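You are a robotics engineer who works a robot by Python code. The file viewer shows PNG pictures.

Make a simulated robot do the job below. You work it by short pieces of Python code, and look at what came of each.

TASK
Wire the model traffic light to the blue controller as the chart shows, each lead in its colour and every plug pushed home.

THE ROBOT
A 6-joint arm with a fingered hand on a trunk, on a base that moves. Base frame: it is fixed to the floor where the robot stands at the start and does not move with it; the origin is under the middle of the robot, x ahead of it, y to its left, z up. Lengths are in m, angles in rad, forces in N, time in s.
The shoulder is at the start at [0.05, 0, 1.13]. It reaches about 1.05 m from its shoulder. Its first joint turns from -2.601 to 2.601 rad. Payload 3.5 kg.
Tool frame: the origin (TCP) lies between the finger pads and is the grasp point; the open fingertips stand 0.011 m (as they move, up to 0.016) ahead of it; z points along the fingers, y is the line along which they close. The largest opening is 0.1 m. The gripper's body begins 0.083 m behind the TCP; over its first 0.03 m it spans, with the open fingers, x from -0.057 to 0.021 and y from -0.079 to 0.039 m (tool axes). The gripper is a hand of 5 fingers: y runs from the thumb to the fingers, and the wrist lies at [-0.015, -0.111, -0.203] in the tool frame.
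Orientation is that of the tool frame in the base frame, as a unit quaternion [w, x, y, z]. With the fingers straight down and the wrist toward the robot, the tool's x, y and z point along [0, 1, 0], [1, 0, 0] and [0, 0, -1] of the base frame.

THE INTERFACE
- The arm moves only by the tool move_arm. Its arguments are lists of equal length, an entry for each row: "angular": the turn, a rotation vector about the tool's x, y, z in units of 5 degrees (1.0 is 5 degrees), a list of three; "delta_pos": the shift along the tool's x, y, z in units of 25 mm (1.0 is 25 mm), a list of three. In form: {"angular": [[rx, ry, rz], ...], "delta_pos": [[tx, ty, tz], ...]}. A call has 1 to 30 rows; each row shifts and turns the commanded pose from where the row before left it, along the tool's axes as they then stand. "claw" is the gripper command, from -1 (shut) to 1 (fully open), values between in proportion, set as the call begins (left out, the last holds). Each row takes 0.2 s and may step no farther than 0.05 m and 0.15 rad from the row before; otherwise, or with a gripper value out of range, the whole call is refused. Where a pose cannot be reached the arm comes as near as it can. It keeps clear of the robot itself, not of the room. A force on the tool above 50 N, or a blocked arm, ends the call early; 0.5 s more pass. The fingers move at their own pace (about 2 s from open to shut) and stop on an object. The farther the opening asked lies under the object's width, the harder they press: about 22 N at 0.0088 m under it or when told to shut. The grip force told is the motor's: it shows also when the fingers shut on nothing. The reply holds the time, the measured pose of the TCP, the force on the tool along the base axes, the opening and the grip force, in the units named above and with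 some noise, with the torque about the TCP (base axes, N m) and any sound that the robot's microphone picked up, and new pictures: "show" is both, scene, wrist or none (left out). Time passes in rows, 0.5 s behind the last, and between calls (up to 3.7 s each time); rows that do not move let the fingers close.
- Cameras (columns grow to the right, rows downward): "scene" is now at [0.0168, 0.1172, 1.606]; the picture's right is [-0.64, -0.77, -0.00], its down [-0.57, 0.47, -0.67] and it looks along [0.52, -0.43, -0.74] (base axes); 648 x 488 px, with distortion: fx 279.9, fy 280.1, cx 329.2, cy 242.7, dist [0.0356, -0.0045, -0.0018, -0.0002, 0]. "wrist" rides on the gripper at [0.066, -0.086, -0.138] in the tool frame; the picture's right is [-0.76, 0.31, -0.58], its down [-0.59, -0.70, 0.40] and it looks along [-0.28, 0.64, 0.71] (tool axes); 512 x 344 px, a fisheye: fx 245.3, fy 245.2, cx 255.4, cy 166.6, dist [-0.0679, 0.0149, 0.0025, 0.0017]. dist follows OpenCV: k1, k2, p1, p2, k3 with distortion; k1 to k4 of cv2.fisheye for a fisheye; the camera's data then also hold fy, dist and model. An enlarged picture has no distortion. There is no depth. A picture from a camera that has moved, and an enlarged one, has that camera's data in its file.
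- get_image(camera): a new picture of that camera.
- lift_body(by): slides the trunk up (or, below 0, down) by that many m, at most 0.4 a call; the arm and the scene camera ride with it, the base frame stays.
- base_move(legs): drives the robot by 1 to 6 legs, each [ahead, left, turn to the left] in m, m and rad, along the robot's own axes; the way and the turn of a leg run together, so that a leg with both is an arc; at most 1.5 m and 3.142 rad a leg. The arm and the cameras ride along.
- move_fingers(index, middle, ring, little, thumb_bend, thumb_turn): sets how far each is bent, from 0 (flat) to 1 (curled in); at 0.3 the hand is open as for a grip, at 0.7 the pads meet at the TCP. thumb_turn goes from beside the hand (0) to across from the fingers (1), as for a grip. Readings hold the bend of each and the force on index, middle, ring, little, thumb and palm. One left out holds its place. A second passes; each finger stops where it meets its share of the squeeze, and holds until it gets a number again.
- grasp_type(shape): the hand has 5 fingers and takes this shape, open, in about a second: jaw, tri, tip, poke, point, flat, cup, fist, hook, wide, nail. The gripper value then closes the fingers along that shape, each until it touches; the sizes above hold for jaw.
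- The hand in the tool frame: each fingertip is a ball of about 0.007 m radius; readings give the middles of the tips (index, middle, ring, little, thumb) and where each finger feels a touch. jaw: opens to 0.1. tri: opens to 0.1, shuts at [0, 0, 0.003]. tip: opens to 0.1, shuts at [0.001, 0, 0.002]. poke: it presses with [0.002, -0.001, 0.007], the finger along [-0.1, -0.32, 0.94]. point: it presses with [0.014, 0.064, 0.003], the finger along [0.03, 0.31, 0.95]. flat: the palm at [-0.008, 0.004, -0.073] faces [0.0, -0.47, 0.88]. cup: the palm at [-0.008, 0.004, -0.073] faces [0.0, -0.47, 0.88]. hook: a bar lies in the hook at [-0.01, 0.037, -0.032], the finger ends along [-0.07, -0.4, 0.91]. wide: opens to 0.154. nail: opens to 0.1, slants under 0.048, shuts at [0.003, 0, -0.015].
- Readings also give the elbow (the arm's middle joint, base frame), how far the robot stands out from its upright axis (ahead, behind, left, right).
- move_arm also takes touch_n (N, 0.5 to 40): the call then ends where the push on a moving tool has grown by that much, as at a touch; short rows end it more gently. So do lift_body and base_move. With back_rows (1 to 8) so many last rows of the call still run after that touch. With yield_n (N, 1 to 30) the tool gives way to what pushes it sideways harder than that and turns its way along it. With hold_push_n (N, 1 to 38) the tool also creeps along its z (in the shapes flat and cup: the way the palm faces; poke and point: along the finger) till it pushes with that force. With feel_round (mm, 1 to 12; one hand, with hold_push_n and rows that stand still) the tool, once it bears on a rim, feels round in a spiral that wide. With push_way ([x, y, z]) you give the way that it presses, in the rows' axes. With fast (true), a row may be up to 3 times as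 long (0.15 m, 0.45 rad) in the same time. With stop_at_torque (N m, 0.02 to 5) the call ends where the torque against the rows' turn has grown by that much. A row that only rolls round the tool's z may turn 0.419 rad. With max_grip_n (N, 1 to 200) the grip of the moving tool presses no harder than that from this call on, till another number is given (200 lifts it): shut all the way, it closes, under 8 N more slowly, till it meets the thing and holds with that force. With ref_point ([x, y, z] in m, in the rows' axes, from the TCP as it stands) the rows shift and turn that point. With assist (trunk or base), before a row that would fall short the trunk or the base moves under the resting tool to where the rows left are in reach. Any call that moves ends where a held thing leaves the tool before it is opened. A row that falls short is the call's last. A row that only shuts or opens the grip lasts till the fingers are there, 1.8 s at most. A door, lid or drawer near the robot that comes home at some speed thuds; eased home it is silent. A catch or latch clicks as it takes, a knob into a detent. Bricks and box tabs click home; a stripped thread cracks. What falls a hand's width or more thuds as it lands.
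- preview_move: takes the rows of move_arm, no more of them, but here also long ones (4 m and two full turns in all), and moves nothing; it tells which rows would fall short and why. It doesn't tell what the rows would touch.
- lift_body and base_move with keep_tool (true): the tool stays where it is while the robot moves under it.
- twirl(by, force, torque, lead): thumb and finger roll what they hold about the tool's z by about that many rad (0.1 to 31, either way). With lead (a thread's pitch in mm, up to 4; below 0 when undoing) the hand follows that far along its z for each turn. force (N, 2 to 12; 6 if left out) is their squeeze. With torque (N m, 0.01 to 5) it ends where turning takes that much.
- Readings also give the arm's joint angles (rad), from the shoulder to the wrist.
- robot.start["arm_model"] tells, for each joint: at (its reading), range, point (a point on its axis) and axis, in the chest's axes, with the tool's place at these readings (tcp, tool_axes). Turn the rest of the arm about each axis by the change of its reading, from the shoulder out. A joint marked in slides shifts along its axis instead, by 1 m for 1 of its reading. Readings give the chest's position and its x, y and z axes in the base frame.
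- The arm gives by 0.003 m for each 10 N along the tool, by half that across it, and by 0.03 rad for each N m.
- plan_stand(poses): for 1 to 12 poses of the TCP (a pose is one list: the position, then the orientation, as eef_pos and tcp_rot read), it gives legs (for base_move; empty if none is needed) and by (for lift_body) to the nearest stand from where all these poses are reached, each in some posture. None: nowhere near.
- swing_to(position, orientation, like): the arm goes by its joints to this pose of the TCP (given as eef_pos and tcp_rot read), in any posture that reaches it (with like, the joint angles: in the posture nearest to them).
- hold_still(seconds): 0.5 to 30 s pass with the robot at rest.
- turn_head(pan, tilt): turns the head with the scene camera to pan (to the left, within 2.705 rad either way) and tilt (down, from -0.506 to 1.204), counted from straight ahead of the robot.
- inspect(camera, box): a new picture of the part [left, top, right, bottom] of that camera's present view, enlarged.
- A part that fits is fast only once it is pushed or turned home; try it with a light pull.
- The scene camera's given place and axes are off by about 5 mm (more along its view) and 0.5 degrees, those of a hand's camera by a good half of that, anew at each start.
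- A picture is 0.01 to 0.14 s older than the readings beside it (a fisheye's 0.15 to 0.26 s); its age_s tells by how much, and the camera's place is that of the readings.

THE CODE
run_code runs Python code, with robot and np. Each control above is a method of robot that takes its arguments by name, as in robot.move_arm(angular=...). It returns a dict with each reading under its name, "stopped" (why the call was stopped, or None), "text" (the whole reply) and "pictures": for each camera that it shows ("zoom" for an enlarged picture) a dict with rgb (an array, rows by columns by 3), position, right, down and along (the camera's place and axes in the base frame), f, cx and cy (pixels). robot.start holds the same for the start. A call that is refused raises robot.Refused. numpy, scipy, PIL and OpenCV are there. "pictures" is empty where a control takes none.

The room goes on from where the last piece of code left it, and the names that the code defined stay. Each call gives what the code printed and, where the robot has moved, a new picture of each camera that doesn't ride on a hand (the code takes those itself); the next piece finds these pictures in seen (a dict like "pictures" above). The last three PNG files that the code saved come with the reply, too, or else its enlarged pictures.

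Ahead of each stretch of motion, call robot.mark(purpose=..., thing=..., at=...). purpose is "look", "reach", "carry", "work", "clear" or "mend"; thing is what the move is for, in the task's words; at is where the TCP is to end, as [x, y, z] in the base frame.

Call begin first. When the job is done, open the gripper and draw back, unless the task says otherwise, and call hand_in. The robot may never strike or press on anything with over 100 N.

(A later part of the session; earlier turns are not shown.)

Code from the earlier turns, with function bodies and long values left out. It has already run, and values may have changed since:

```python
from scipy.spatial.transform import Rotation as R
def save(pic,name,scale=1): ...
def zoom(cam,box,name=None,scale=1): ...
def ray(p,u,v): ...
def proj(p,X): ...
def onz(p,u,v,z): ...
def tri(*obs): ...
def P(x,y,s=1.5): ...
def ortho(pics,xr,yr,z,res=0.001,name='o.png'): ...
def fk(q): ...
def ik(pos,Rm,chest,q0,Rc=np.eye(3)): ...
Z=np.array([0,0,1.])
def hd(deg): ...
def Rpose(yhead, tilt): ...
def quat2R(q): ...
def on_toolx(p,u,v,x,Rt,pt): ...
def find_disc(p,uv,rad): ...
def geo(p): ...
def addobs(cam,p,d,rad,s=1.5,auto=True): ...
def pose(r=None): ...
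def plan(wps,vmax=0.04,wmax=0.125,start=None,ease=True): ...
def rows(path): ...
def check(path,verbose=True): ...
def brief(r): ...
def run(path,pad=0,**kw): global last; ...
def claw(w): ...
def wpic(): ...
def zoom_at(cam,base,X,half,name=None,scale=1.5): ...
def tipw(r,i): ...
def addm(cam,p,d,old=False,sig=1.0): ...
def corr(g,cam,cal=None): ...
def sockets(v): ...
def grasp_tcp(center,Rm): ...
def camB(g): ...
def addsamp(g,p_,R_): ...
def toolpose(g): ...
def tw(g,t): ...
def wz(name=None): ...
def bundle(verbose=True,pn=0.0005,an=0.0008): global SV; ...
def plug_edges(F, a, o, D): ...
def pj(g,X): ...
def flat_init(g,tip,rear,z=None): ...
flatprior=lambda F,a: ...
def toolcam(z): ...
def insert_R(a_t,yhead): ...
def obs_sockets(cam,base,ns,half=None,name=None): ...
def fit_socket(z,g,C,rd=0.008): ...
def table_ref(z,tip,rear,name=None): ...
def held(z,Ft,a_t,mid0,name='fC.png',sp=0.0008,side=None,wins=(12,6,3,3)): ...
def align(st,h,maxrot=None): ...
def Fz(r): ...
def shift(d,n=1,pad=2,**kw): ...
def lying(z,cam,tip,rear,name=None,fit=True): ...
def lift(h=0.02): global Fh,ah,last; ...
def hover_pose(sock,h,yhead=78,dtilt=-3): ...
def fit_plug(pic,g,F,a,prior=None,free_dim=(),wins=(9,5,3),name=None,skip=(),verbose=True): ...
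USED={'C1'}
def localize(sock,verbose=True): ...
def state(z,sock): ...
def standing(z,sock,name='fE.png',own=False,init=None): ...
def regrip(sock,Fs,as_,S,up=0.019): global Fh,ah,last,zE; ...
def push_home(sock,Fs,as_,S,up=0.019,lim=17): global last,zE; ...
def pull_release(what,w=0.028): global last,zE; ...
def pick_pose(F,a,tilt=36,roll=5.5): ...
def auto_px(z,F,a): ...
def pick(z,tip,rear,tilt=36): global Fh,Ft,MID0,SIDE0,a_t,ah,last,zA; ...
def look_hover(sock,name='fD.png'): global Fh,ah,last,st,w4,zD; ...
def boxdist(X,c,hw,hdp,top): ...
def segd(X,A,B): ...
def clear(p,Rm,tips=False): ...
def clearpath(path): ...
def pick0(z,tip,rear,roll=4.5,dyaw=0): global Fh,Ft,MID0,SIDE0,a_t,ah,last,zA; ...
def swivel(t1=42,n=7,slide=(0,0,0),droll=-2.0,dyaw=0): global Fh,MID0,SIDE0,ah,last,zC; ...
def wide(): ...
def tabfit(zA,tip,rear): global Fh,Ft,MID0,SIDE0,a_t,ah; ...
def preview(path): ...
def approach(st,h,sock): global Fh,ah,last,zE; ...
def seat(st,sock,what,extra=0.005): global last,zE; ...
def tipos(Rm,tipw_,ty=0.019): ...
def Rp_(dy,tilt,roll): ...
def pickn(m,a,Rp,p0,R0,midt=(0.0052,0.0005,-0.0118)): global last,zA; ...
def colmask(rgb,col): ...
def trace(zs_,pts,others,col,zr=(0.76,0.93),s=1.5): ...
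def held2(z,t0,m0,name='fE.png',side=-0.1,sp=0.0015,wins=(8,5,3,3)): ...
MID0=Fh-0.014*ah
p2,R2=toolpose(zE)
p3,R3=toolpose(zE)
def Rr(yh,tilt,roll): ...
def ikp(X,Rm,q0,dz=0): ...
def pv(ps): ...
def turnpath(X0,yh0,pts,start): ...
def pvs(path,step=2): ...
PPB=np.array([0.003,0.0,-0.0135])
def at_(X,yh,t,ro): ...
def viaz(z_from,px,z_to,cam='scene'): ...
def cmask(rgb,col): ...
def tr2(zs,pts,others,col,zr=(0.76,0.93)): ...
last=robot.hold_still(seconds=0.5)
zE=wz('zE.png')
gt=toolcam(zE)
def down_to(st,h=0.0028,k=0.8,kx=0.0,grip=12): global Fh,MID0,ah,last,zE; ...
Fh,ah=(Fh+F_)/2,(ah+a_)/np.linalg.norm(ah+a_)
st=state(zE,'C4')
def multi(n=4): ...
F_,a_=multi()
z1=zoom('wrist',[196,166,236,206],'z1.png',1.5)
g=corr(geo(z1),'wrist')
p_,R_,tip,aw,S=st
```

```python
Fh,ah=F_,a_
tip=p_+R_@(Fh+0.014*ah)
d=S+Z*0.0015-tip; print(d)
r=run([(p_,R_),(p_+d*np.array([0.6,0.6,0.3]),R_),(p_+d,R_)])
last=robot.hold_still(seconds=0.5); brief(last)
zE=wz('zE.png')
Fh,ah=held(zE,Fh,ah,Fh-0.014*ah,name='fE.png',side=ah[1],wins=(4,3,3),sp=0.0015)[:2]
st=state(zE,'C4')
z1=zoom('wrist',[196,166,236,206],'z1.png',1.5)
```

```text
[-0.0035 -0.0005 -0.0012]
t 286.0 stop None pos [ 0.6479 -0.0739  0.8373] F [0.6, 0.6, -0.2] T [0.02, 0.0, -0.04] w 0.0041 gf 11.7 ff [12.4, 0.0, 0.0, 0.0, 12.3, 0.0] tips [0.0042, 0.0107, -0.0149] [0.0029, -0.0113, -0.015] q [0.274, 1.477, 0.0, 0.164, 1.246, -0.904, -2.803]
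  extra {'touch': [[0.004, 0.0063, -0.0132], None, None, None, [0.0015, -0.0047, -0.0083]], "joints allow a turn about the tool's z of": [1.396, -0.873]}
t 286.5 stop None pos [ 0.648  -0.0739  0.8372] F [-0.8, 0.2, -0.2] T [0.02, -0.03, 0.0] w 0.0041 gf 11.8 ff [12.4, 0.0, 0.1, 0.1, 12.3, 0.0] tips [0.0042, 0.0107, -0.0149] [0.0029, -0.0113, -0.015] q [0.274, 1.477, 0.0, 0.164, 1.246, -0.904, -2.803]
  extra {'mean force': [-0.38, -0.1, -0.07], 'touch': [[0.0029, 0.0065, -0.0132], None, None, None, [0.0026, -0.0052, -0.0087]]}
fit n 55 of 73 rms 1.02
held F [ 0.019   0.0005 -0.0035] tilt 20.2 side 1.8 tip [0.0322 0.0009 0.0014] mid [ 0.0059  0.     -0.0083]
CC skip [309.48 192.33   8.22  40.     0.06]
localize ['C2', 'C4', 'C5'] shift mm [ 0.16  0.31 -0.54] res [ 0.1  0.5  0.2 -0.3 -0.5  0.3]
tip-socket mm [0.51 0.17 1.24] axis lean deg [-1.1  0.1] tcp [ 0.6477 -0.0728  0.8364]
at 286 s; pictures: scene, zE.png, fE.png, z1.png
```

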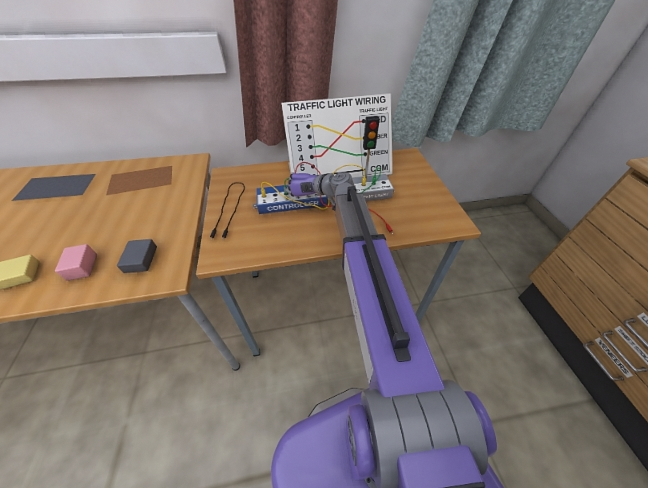

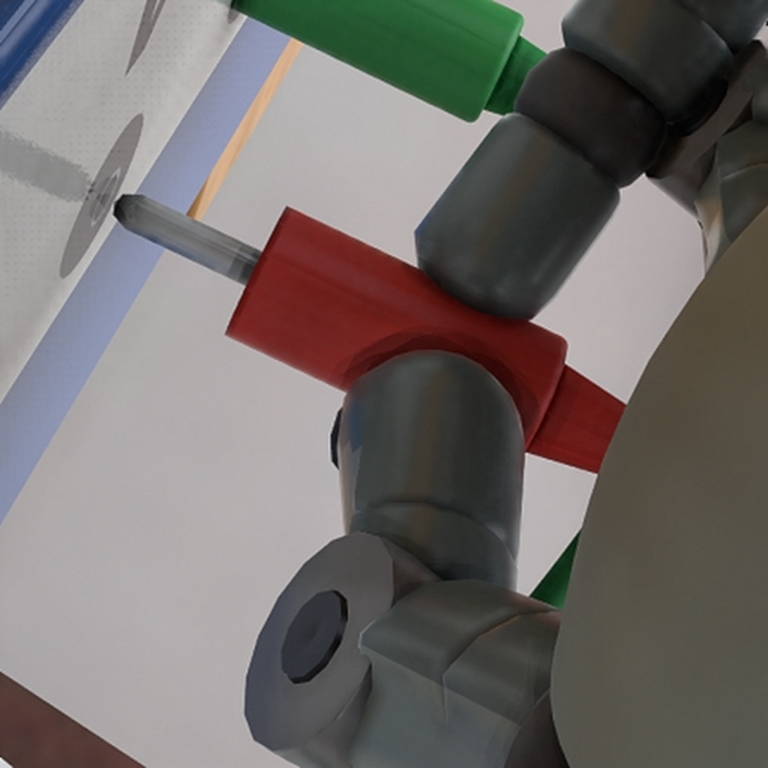

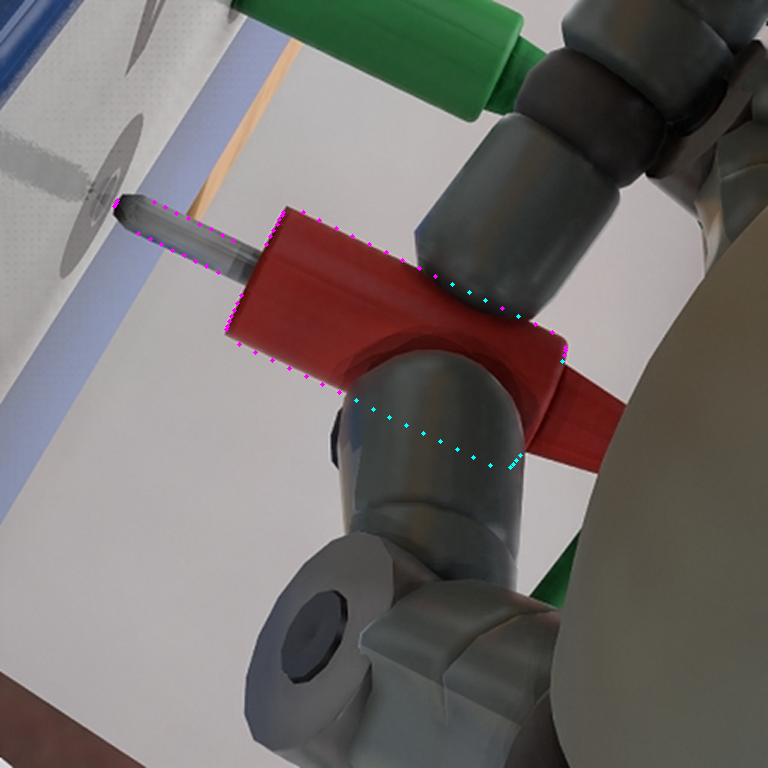

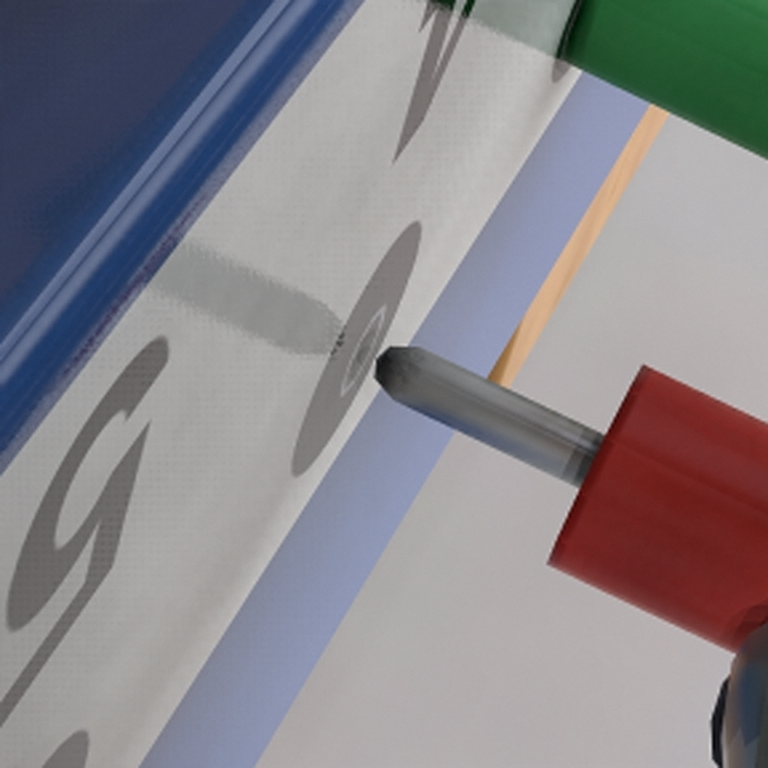

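```python
def seat2(st,fac=0.5):
    global last,zE,Fh,ah,p2,R2,depth
    p_,R_,tip,aw,S=st
    d=(S-tip)*fac; d[2]=0
    n=int(np.ceil((tip[2]-S[2]+0.0043)/0.0011))
    path=[(p_,R_)]+[(p_+d*min(1,i/1.5)-Z*0.0011*i,R_) for i in range(1,n+1)]
    z0=pose()[0][2]
    r=run(path,touch_n=3.0)
    last=robot.hold_still(seconds=0.5); brief(last)
    zE=wz('zE.png')
    p2,R2=toolpose(zE); print('moved',(p2-p_)*1000,'by reading',(pose()[0][2]-z0)*1000)
    Fh,ah=held2(zE,np.degrees(np.arctan2(ah[2],ah[0])),Fh-0.014*ah,side=ah[1],wins=(7,4,3))
    print('tip-S',(p2+R2@(Fh+0.014*ah)-S)*1000,R2@ah)
seat2(st)
```

```text
t 288.1 stop None pos [ 0.6469 -0.0726  0.8304] F [0.0, -0.4, 2.7] T [0.02, 0.03, 0.0] w 0.0043 gf 12.1 ff [12.6, 0.1, 0.1, 0.0, 12.3, 0.0] tips [0.0042, 0.0107, -0.0149] [0.0029, -0.0113, -0.015] q [0.274, 1.468, 0.0, 0.164, 1.253, -0.901, -2.813]
  extra {'touch': [[0.0032, 0.0057, -0.0124], None, None, None, [0.001, -0.0053, -0.009]], "joints allow a turn about the tool's z of": [1.396, -0.873]}
t 288.7 stop None pos [ 0.6471 -0.0724  0.8301] F [0.1, 1.4, 2.9] T [0.03, 0.05, 0.02] w 0.0043 gf 12.8 ff [12.7, 0.0, 0.0, 0.0, 12.3, 0.0] tips [0.0042, 0.0107, -0.0149] [0.0029, -0.0113, -0.015] q [0.274, 1.468, 0.0, 0.164, 1.253, -0.901, -2.813]
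  extra {'mean force': [0.4, 0.21, 3.05], 'touch': [[0.0032, 0.0059, -0.0137], None, None, None, [0.0008, -0.0048, -0.0086]]}
moved [-0.4544 -1.0756 -5.2643] by reading -7.100000000000106
fit n 51 of 73 rms 0.94
F [ 0.0175  0.0022 -0.0009] tilt 22.5 side 2.1 mid [ 0.0046  0.0017 -0.0062]
tip-S [ 3.6235  0.7515 -3.5756] [ 0.0195  0.0081 -0.9998]
at 289 s; pictures: scene, zE.png, fE.png
```

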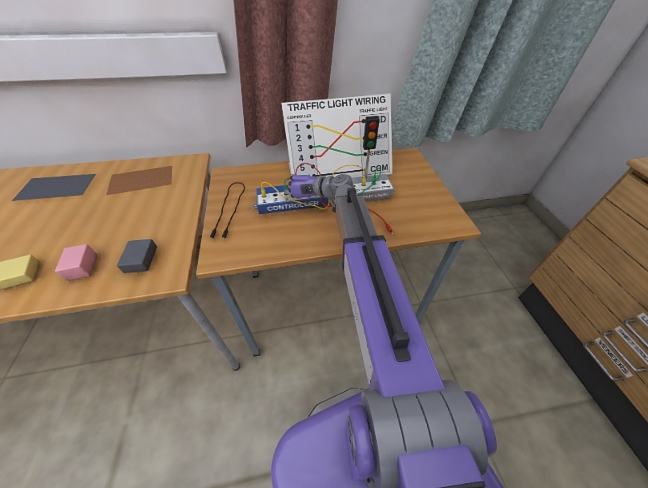

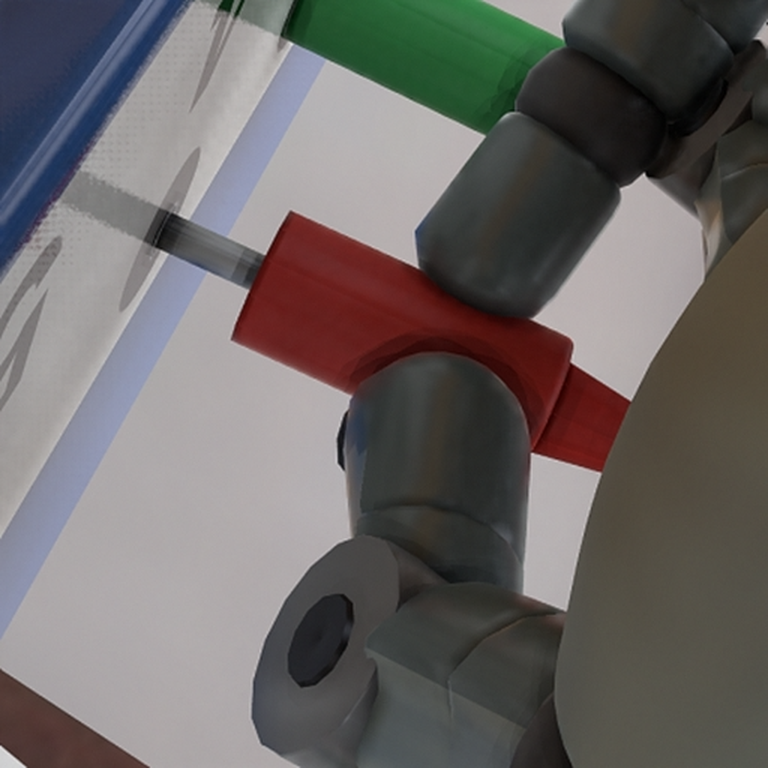

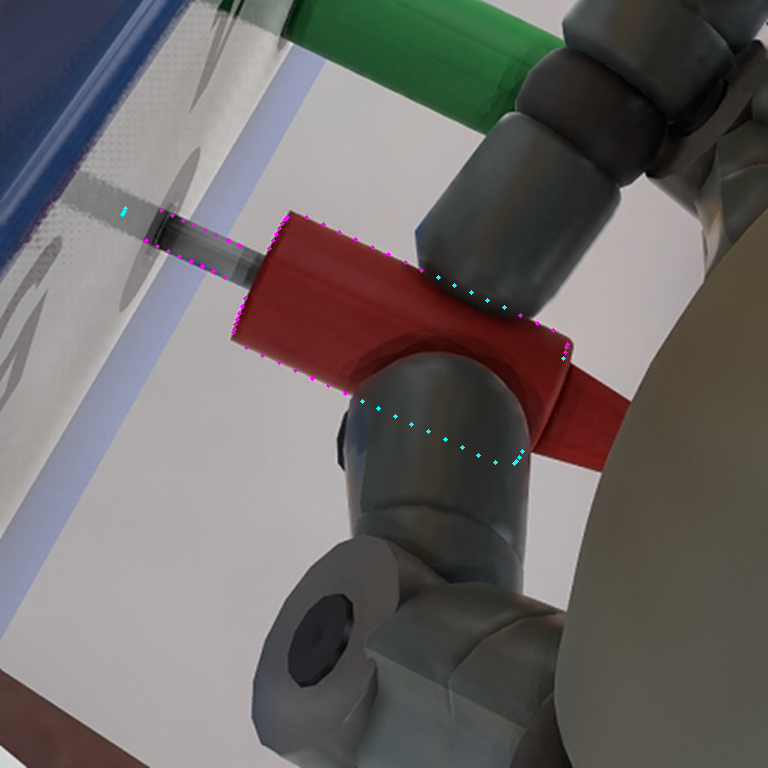

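```python
def push2(dxy=(0,0,0),n=11,lim=13,grip=22):
    global last,zE,p3,R3
    dxy=np.array(dxy,float)
    path=[(p2,R2),(p2,R2)]+[(p2+dxy*min(1,0.3*i)-Z*0.0014*i,R2) for i in range(1,n+1)]
    r=run(path,touch_n=lim,max_grip_n=grip)
    last=robot.hold_still(seconds=0.5); brief(last)
    zE=wz('zE.png')
    p3,R3=toolpose(zE); print('moved',(p3-p2)*1000)
push2()
```

```text
t 291.5 stop None pos [ 0.6466 -0.0737  0.8207] F [1.2, 1.7, 12.6] T [0.07, 0.11, -0.05] w 0.0023 gf 22.1 ff [23.2, 0.0, 0.0, 0.0, 19.6, 0.1] tips [0.0052, 0.0087, -0.0156] [0.0019, -0.0093, -0.0155] q [0.274, 1.447, 0.0, 0.166, 1.274, -0.894, -2.845]
  extra {'touch': [[0.0028, 0.0059, -0.0103], None, None, None, [0.0007, -0.0049, -0.0091]], "joints allow a turn about the tool's z of": [1.396, -0.873], 'heard': 'snap'}
t 292.0 stop None pos [ 0.6464 -0.0736  0.8206] F [1.1, 1.6, 12.5] T [0.03, 0.16, -0.03] w 0.0023 gf 21.8 ff [23.2, 0.0, 0.1, 0.0, 19.8, 0.0] tips [0.0052, 0.0087, -0.0156] [0.0019, -0.0093, -0.0155] q [0.274, 1.447, 0.0, 0.164, 1.274, -0.894, -2.845]
  extra {'mean force': [1.64, 1.82, 13.68], 'touch': [[0.0022, 0.0067, -0.0105], None, None, None, [0.0008, -0.0052, -0.0086]]}
moved [ -1.1471   0.6288 -10.1247]
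at 292 s; pictures: scene, zE.png
```

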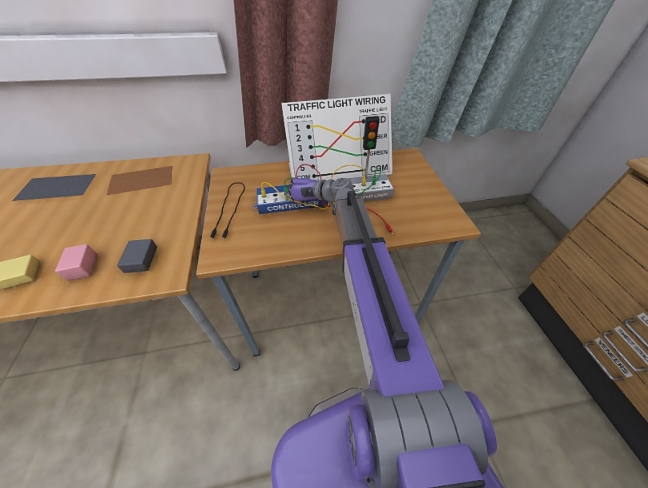

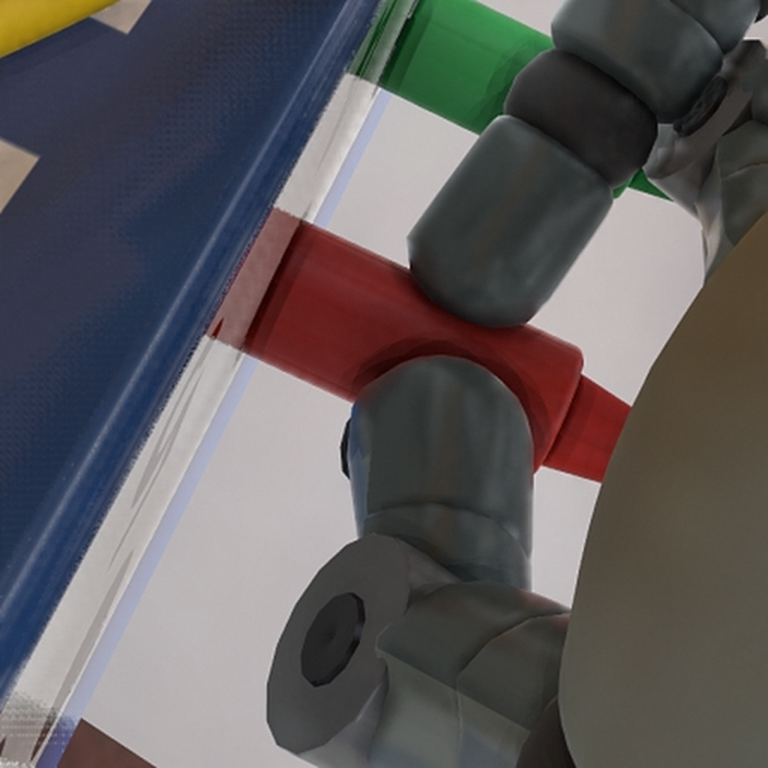

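```python
z1=zoom('wrist',[218,174,258,214],'z1.png',1.5)
pull_release('red lead plug in controller socket 4',w=0.020)
USED.add('C4')
```

```text
t 293.3 stop None pos [ 0.6476 -0.0733  0.8225] F [-0.9, 1.8, -3.6] T [-0.01, -0.02, -0.02] w 0.0016 gf 22.2 ff [21.9, 0.0, 0.0, 0.0, 19.2, 0.0] tips [0.0052, 0.0087, -0.0156] [0.0039, -0.0106, -0.0142] q [0.274, 1.452, 0.0, 0.164, 1.269, -0.895, -2.841]
  extra {'mean force': [-0.42, 2.09, -3.46], 'touch': [[0.0054, 0.0059, -0.0111], None, None, None, [0.0026, -0.0043, -0.0069]], "joints allow a turn about the tool's z of": [1.396, -0.873]}
t 295.9 stop None pos [ 0.6472 -0.0736  0.8224] F [0.3, 0.4, -0.8] T [0.01, -0.01, 0.0] w 0.0204 gf 0.0 ff [0.1, 0.0, 0.0, 0.1, 0.1, 0.1] tips [0.0023, 0.0181, -0.0147] [0.0023, -0.0177, -0.0144] q [0.274, 1.452, 0.0, 0.164, 1.269, -0.895, -2.841]
  extra {'mean force': [-0.21, 0.46, -0.49], "joints allow a turn about the tool's z of": [1.396, -0.873]}
at 296 s; pictures: scene, z1.png, zD.png, zE.png
```

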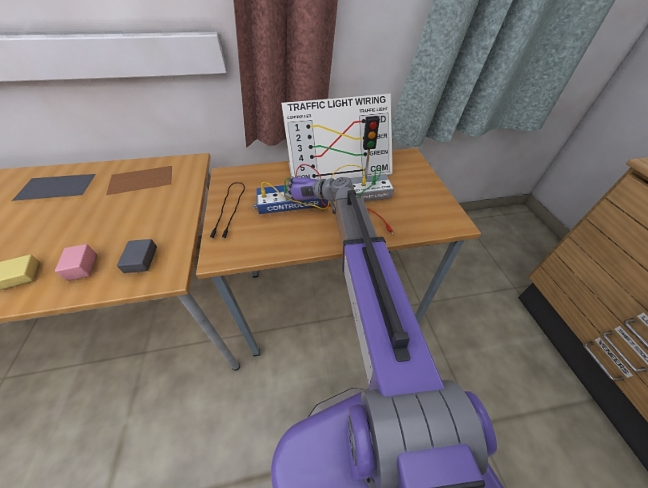

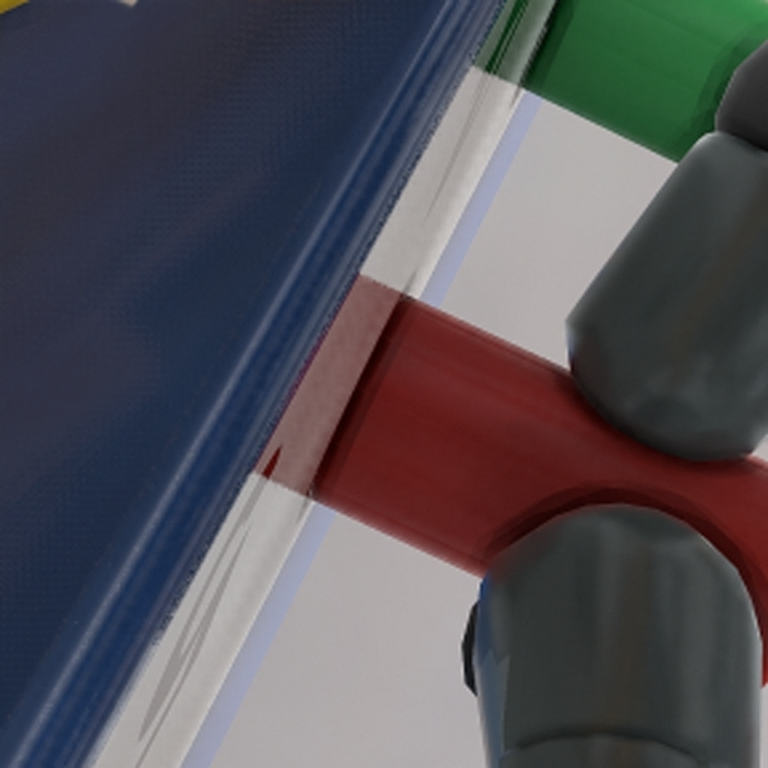

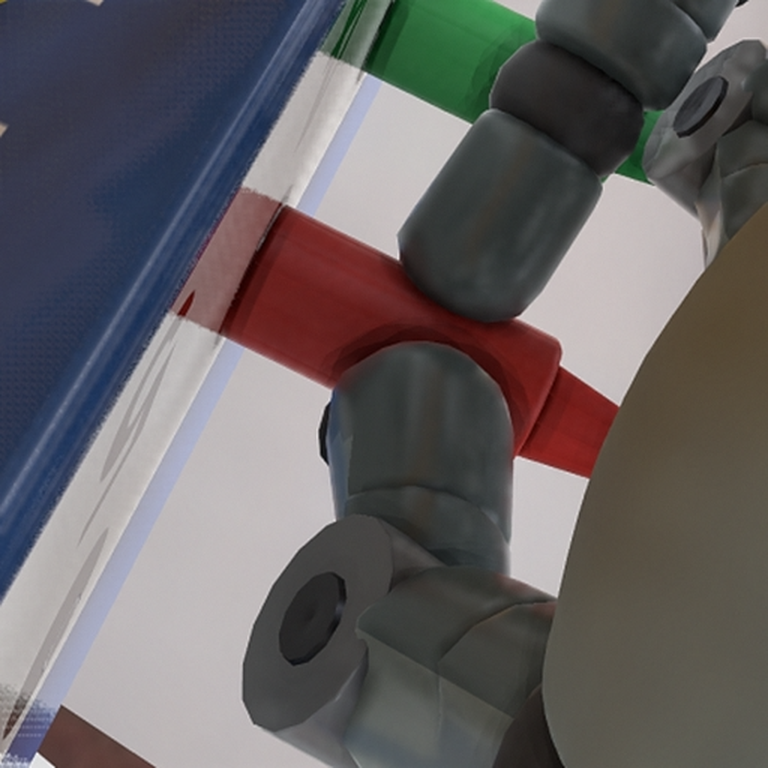

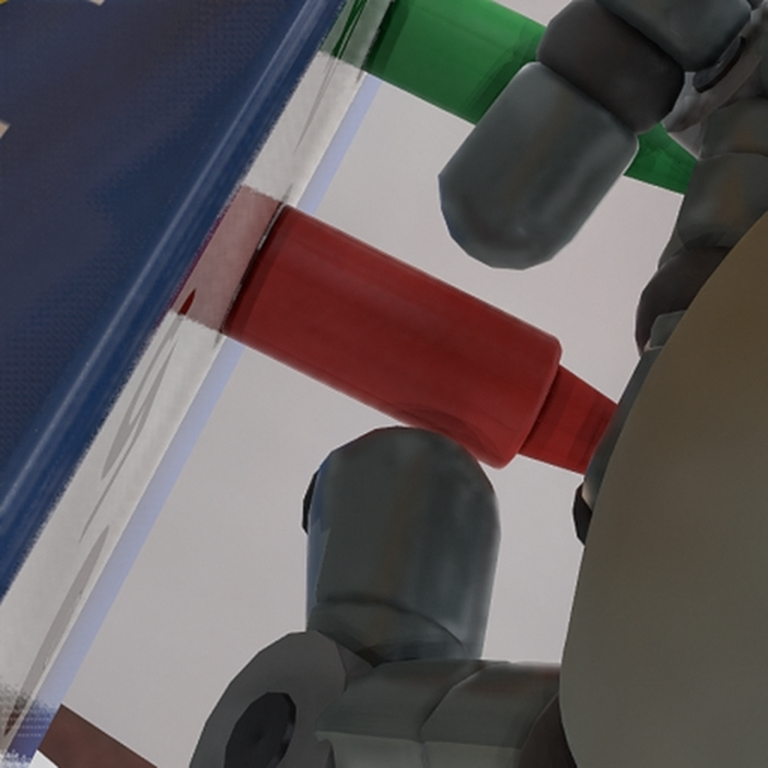

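```python
z1=zoom('wrist',[222,178,246,202],'z1.png',1.5)
sc=seen['scene']
zr2=zoom_at('scene',sc,np.array([0.40,-0.30,0.77]),20,'zr2.png')
z3=zoom_at('scene',sc,np.array([0.52,-0.22,0.80]),55,'z3.png')
```

```text
at 296 s; pictures: z1.png, zr2.png, z3.png
```

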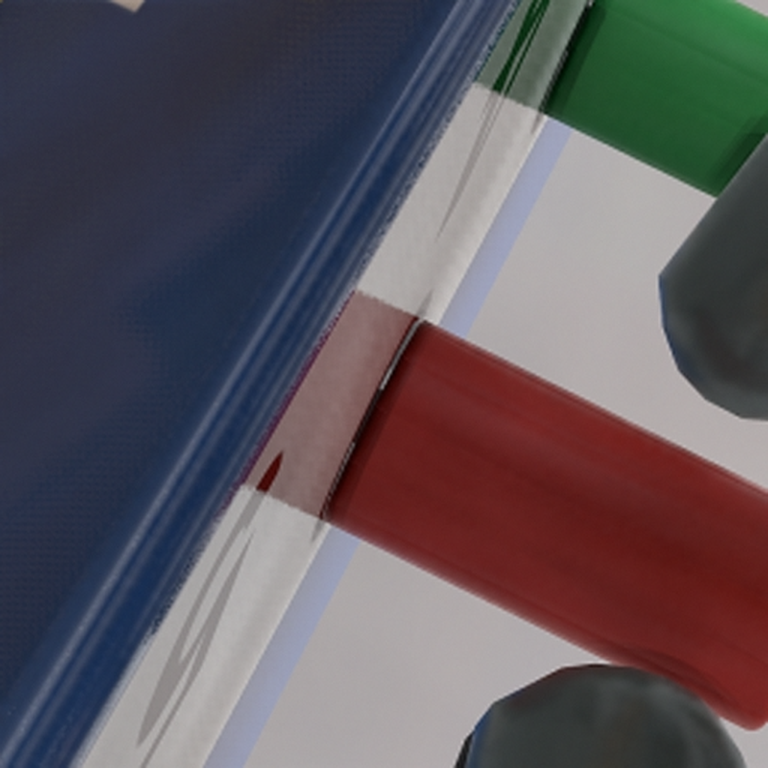

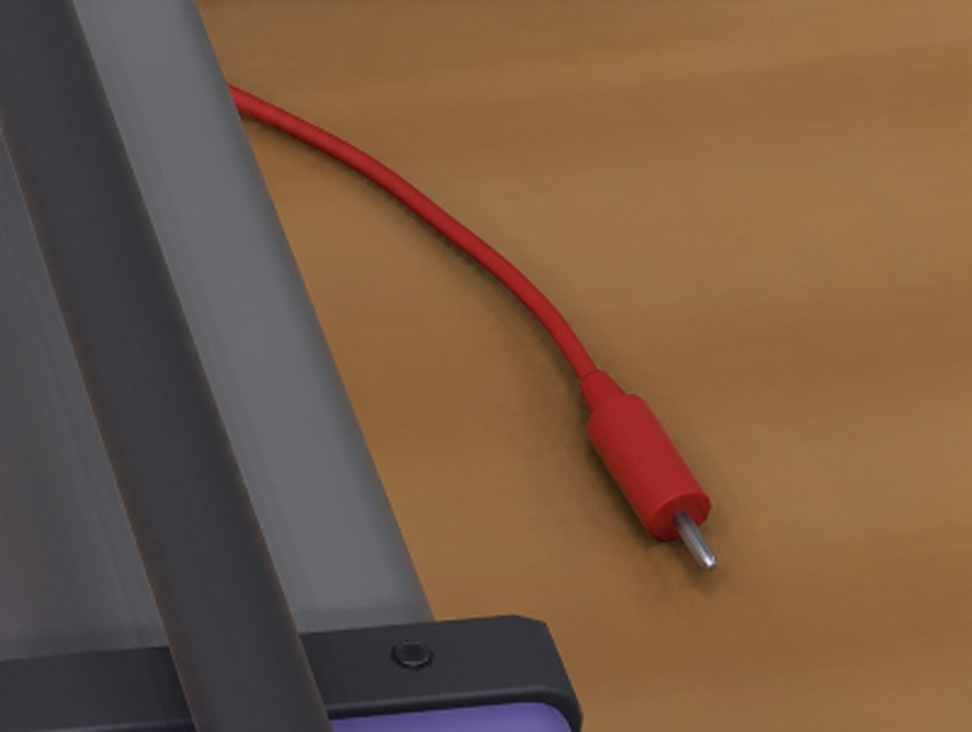

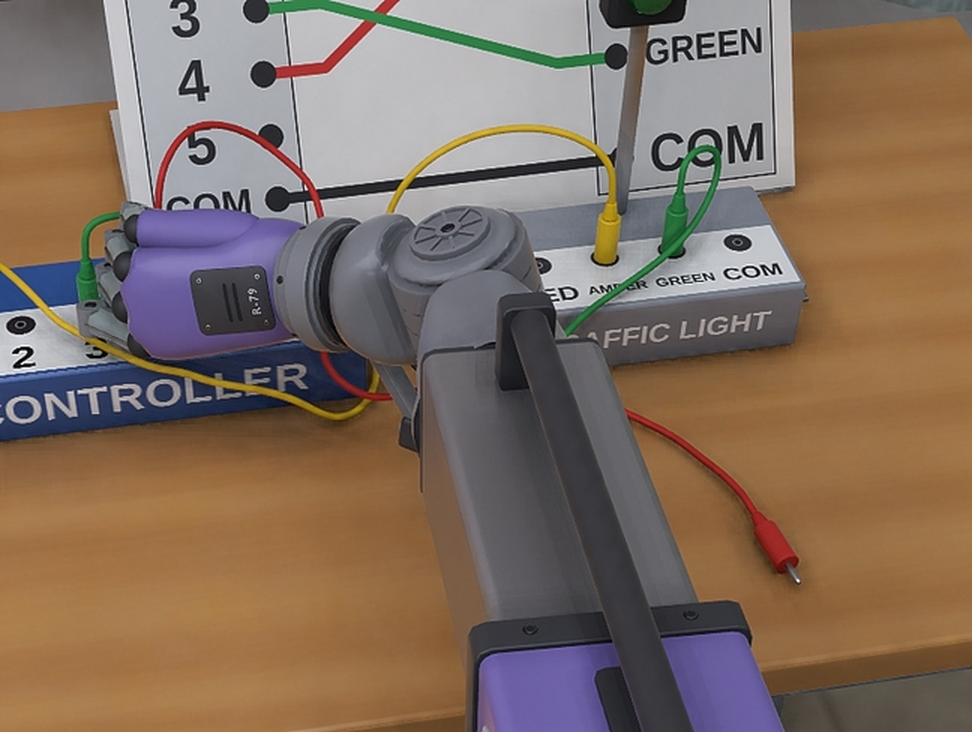

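```python
FB,aB=lying(zr2,'scene',(711,566),(613,412),name='fB.png')[:2]
XB=FB-0.010*aB; yhB=np.degrees(np.arctan2(aB[1],aB[0]))+90-360; print(yhB)
R0B=Rr(yhB,8,1); pB=XB-R0B@PPB
p0,R0=pose()
wa=[(p0-0.018*R0[:,2]+Z*0.004,R0),(p0-0.075*R0[:,2]+Z*0.02,Rpose(83,-63))]
wb=[at_((0.50,-0.14,0.88),40,-30,0),at_((0.44,-0.25,0.85),-35,0,3),(pB+Z*0.022,R0B)]
pa=plan(wa,vmax=0.025); pb=plan(wb,start=wa[-1],wmax=0.14)
ok,Q=check(pa+pb[1:]); clearpath(pa[2:]+pb[1:]); pvs(pa+pb[1:]); print(Q[-1].round(2))
```

```text
fit n 72 of 73 rms 0.8
lying mid [ 0.3729 -0.3178  0.7665] yaw 174.8
-95.24510367736798
rows 31 min [ 0.28  1.45  0.    0.05 -0.58 -1.26 -2.84] max [ 0.4   1.69  0.    0.16  1.27 -0.83  1.41] maxstep [0.01 0.03 0.   0.02 0.13 0.05 0.21]
clear {}
every row is in reach

[ 0.4   1.54  0.    0.05 -0.58 -1.26  1.41]
at 296 s; pictures: scene, fB.png
```

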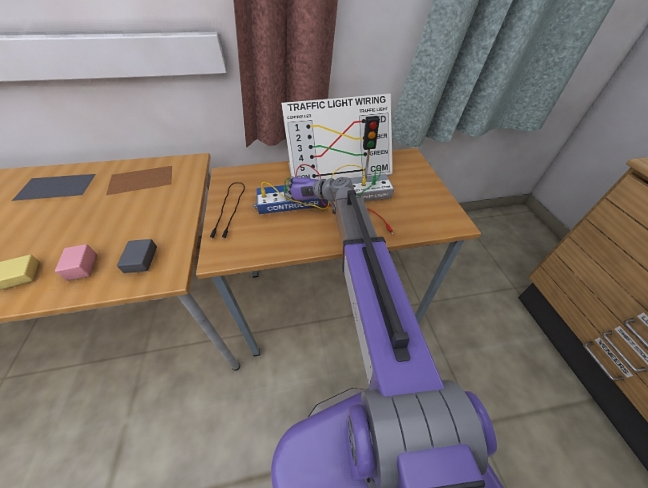

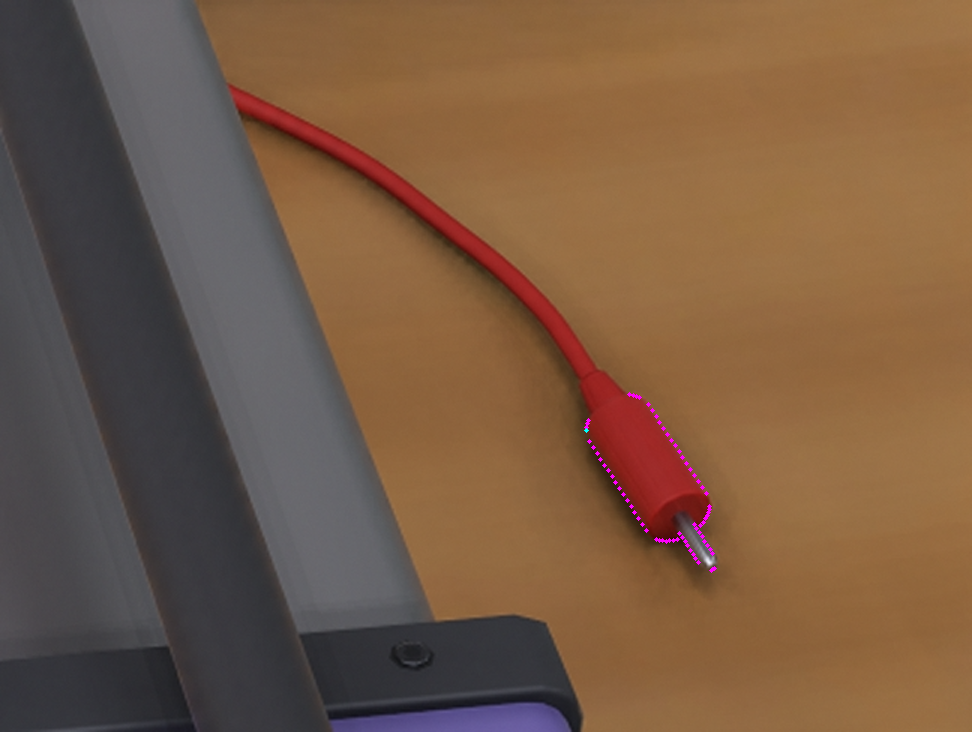

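```python
robot.mark(purpose='clear',thing='red lead plug in controller socket 4',at=wa[-1][0].tolist())
r=run(pa)
robot.mark(purpose='reach',thing='second red plug (to turn it round)',at=pB.tolist())
r=run(pb,claw=claw(0.024))
last=robot.hold_still(seconds=0.5); brief(last)
w=wpic(); save(w,'w.png',1.5)
zw=wz('zw.png')
g=corr(geo(zw),'wrist')
F2,a2,_=fit_plug(zw,g,FB,aB,flatprior,name='fC.png',wins=(16,9,5,3)); print(F2,a2,FB,aB)
sc=robot.get_image(camera='scene')['pictures']['scene']
z3=zoom_at('scene',sc,np.array([0.55,-0.18,0.80]),55,'z3.png')
```

```text
t 297.4 stop None pos [ 0.5774 -0.0698  0.8707] F [-0.2, 0.1, -0.6] T [0.01, 0.03, -0.03] w 0.0203 gf 0.0 ff [0.1, 0.0, 0.0, 0.0, 0.0, 0.1] tips [0.0023, 0.0181, -0.0147] [0.0023, -0.0177, -0.0144] q [0.281, 1.55, 0.0, 0.091, 1.112, -0.904, -2.566]
  extra {"joints allow a turn about the tool's z of": [1.396, -1.396]}
t 303.0 stop None pos [ 0.3674 -0.3178  0.7768] F [0.0, 0.0, 0.4] T [-0.03, -0.01, 0.01] w 0.0241 gf 0.1 ff [0.1, 0.0, 0.0, 0.1, 0.0, 0.1] tips [0.0022, 0.0198, -0.0143] [0.0025, -0.0195, -0.014] q [0.398, 1.55, 0.0, 0.054, -0.581, -1.269, 1.415]
  extra {"joints allow a turn about the tool's z of": [1.396, -0.698]}
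t 303.5 stop None pos [ 0.3675 -0.3176  0.777 ] F [0.0, -0.1, -0.4] T [-0.04, -0.02, -0.03] w 0.0241 gf 0.1 ff [0.1, 0.1, 0.1, 0.0, 0.0, 0.1] tips [0.0022, 0.0198, -0.0143] [0.0025, -0.0195, -0.014] q [0.398, 1.55, 0.0, 0.054, -0.583, -1.269, 1.414]
  extra {'mean force': [-0.18, 0.27, 0.2]}
fit n 13 of 73 rms 1.11
[ 0.357  -0.3232  0.7665] [-0.8279  0.5609  0.    ] [ 0.359  -0.3165  0.7665] [-0.9958  0.0914 -0.0001]
at 304 s; pictures: scene, zw.png, fC.png, z3.png
```

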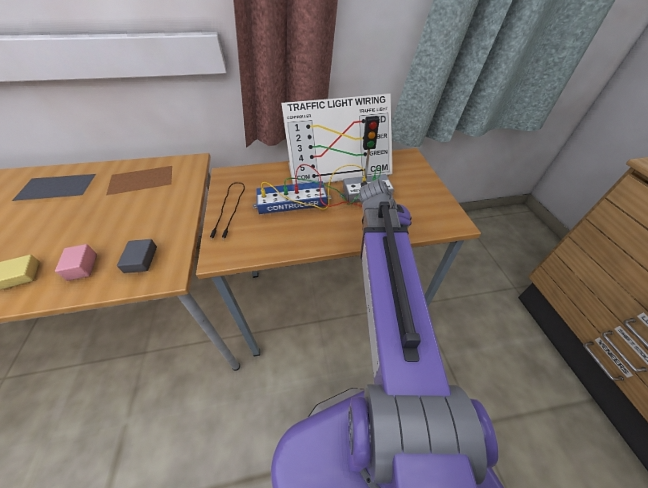

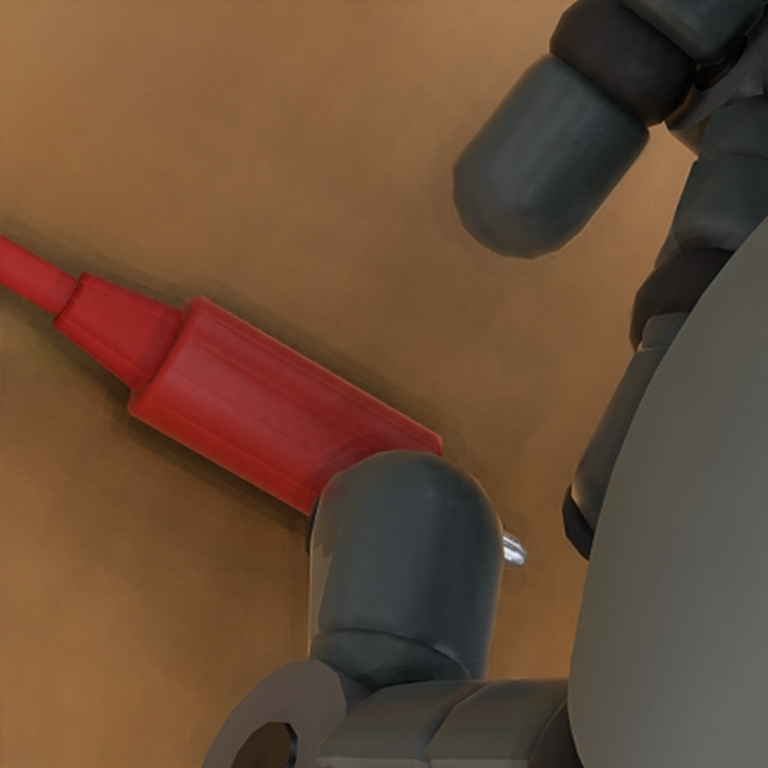

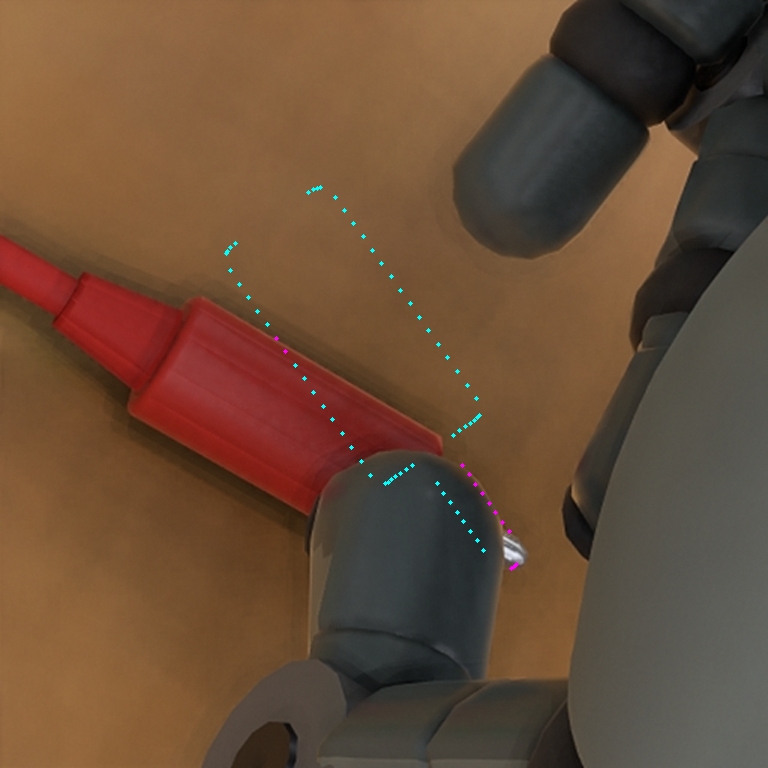

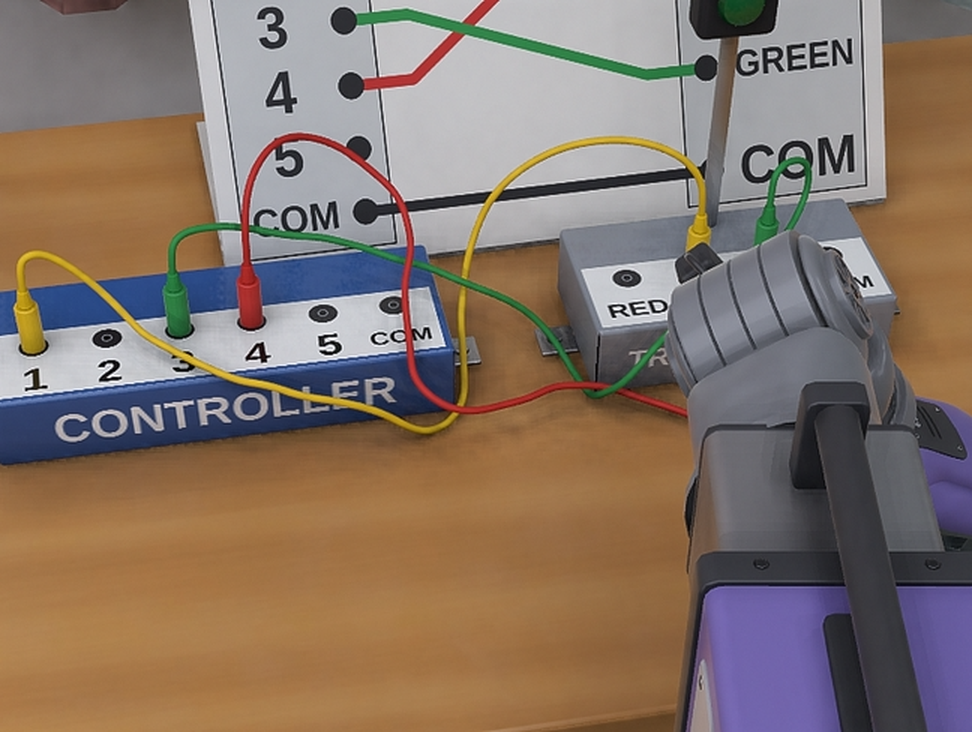

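```python
FB,aB=lying(zw,'wrist',(526,556),(160,353),name='fB.png')[:2]
p_,R_=toolpose(zw)
XB=FB-0.011*aB; yhB=np.degrees(np.arctan2(aB[1],aB[0]))+90-360; print(yhB,XB)
R0B=Rr(yhB,8,1); pB=XB-R0B@PPB
print('corr',(pB-p_)*1000)
if np.linalg.norm((pB-p_)[:2])<0.012:
    path=plan([(pB+Z*0.016,R0B),(pB+Z*0.001,R0B)],vmax=0.01,start=(p_,R_))
    r=run(path,touch_n=4)
    p0,R0=pose(); down=(R0.T@(-Z)).tolist()
    last=robot.move_arm(angular=[[0,0,0]]*4,delta_pos=[[0,0,0]]*4,hold_push_n=3,push_way=down); brief(last)
    last=robot.move_arm(angular=[[0,0,0]]*6,delta_pos=[[0,0,0]]*6,claw=-1,max_grip_n=5,hold_push_n=3,push_way=down); brief(last)
    zA=wz('zA.png')
    w=wpic(); save(w,'w.png',1.5)
```

```text
fit n 12 of 73 rms 1.08
lying mid [ 0.3684 -0.3317  0.7665] yaw 144.3
-125.66366978151012 [ 0.3659 -0.3299  0.7665]
corr [ -0.7259  -8.5439 -24.1461]
t 305.7 stop stopped in row 8: the force on the tool changed by as much as was asked; the commanded pose now lies on the row's line, as far along as the tool got pos [ 0.3668 -0.3259  0.7632] F [0.2, 1.2, 4.8] T [0.02, -0.03, 0.0] w 0.0241 gf 0.1 ff [0.0, 0.1, 0.0, 0.0, 3.9, 0.1] tips [0.0022, 0.0198, -0.0143] [0.002, -0.0206, -0.0157] q [0.367, 1.529, 0.0, 0.113, -0.642, -1.578, 1.881]
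  extra {'touch': [None, None, None, None, [0.0003, -0.0127, -0.0084]], "joints allow a turn about the tool's z of": [1.047, -1.222], 'stopped in row 8': "the force on the tool changed by as much as was asked; the commanded pose now lies on the row's line, as far along as the tool got"}
t 306.8 stop None pos [ 0.3651 -0.3254  0.765 ] F [-0.4, 1.3, 3.8] T [0.03, -0.05, 0.02] w 0.0245 gf 0.0 ff [0.0, 0.1, 0.0, 0.1, 4.2, 0.0] tips [0.0022, 0.0198, -0.0143] [0.0018, -0.0203, -0.0149] q [0.368, 1.529, 0.0, 0.113, -0.642, -1.578, 1.88]
  extra {'mean force': [-0.23, 1.49, 3.14], 'touch': [None, None, None, None, [0.0016, -0.0141, -0.0077]], "joints allow a turn about the tool's z of": [1.047, -1.222]}
t 309.9 stop None pos [ 0.366  -0.3255  0.7634] F [-0.5, -0.2, 2.4] T [0.01, -0.01, 0.03] w 0.0001 gf 5.0 ff [0.0, 0.1, 0.0, 0.0, 0.1, 0.1] tips [0.0049, 0.0045, -0.0173] [0.0033, -0.0062, -0.016] q [0.367, 1.529, 0.0, 0.113, -0.644, -1.576, 1.881]
  extra {'mean force': [0.27, 0.47, 2.68], "joints allow a turn about the tool's z of": [1.047, -1.222]}
at 310 s; pictures: scene, fB.png, zA.png, w.png
```

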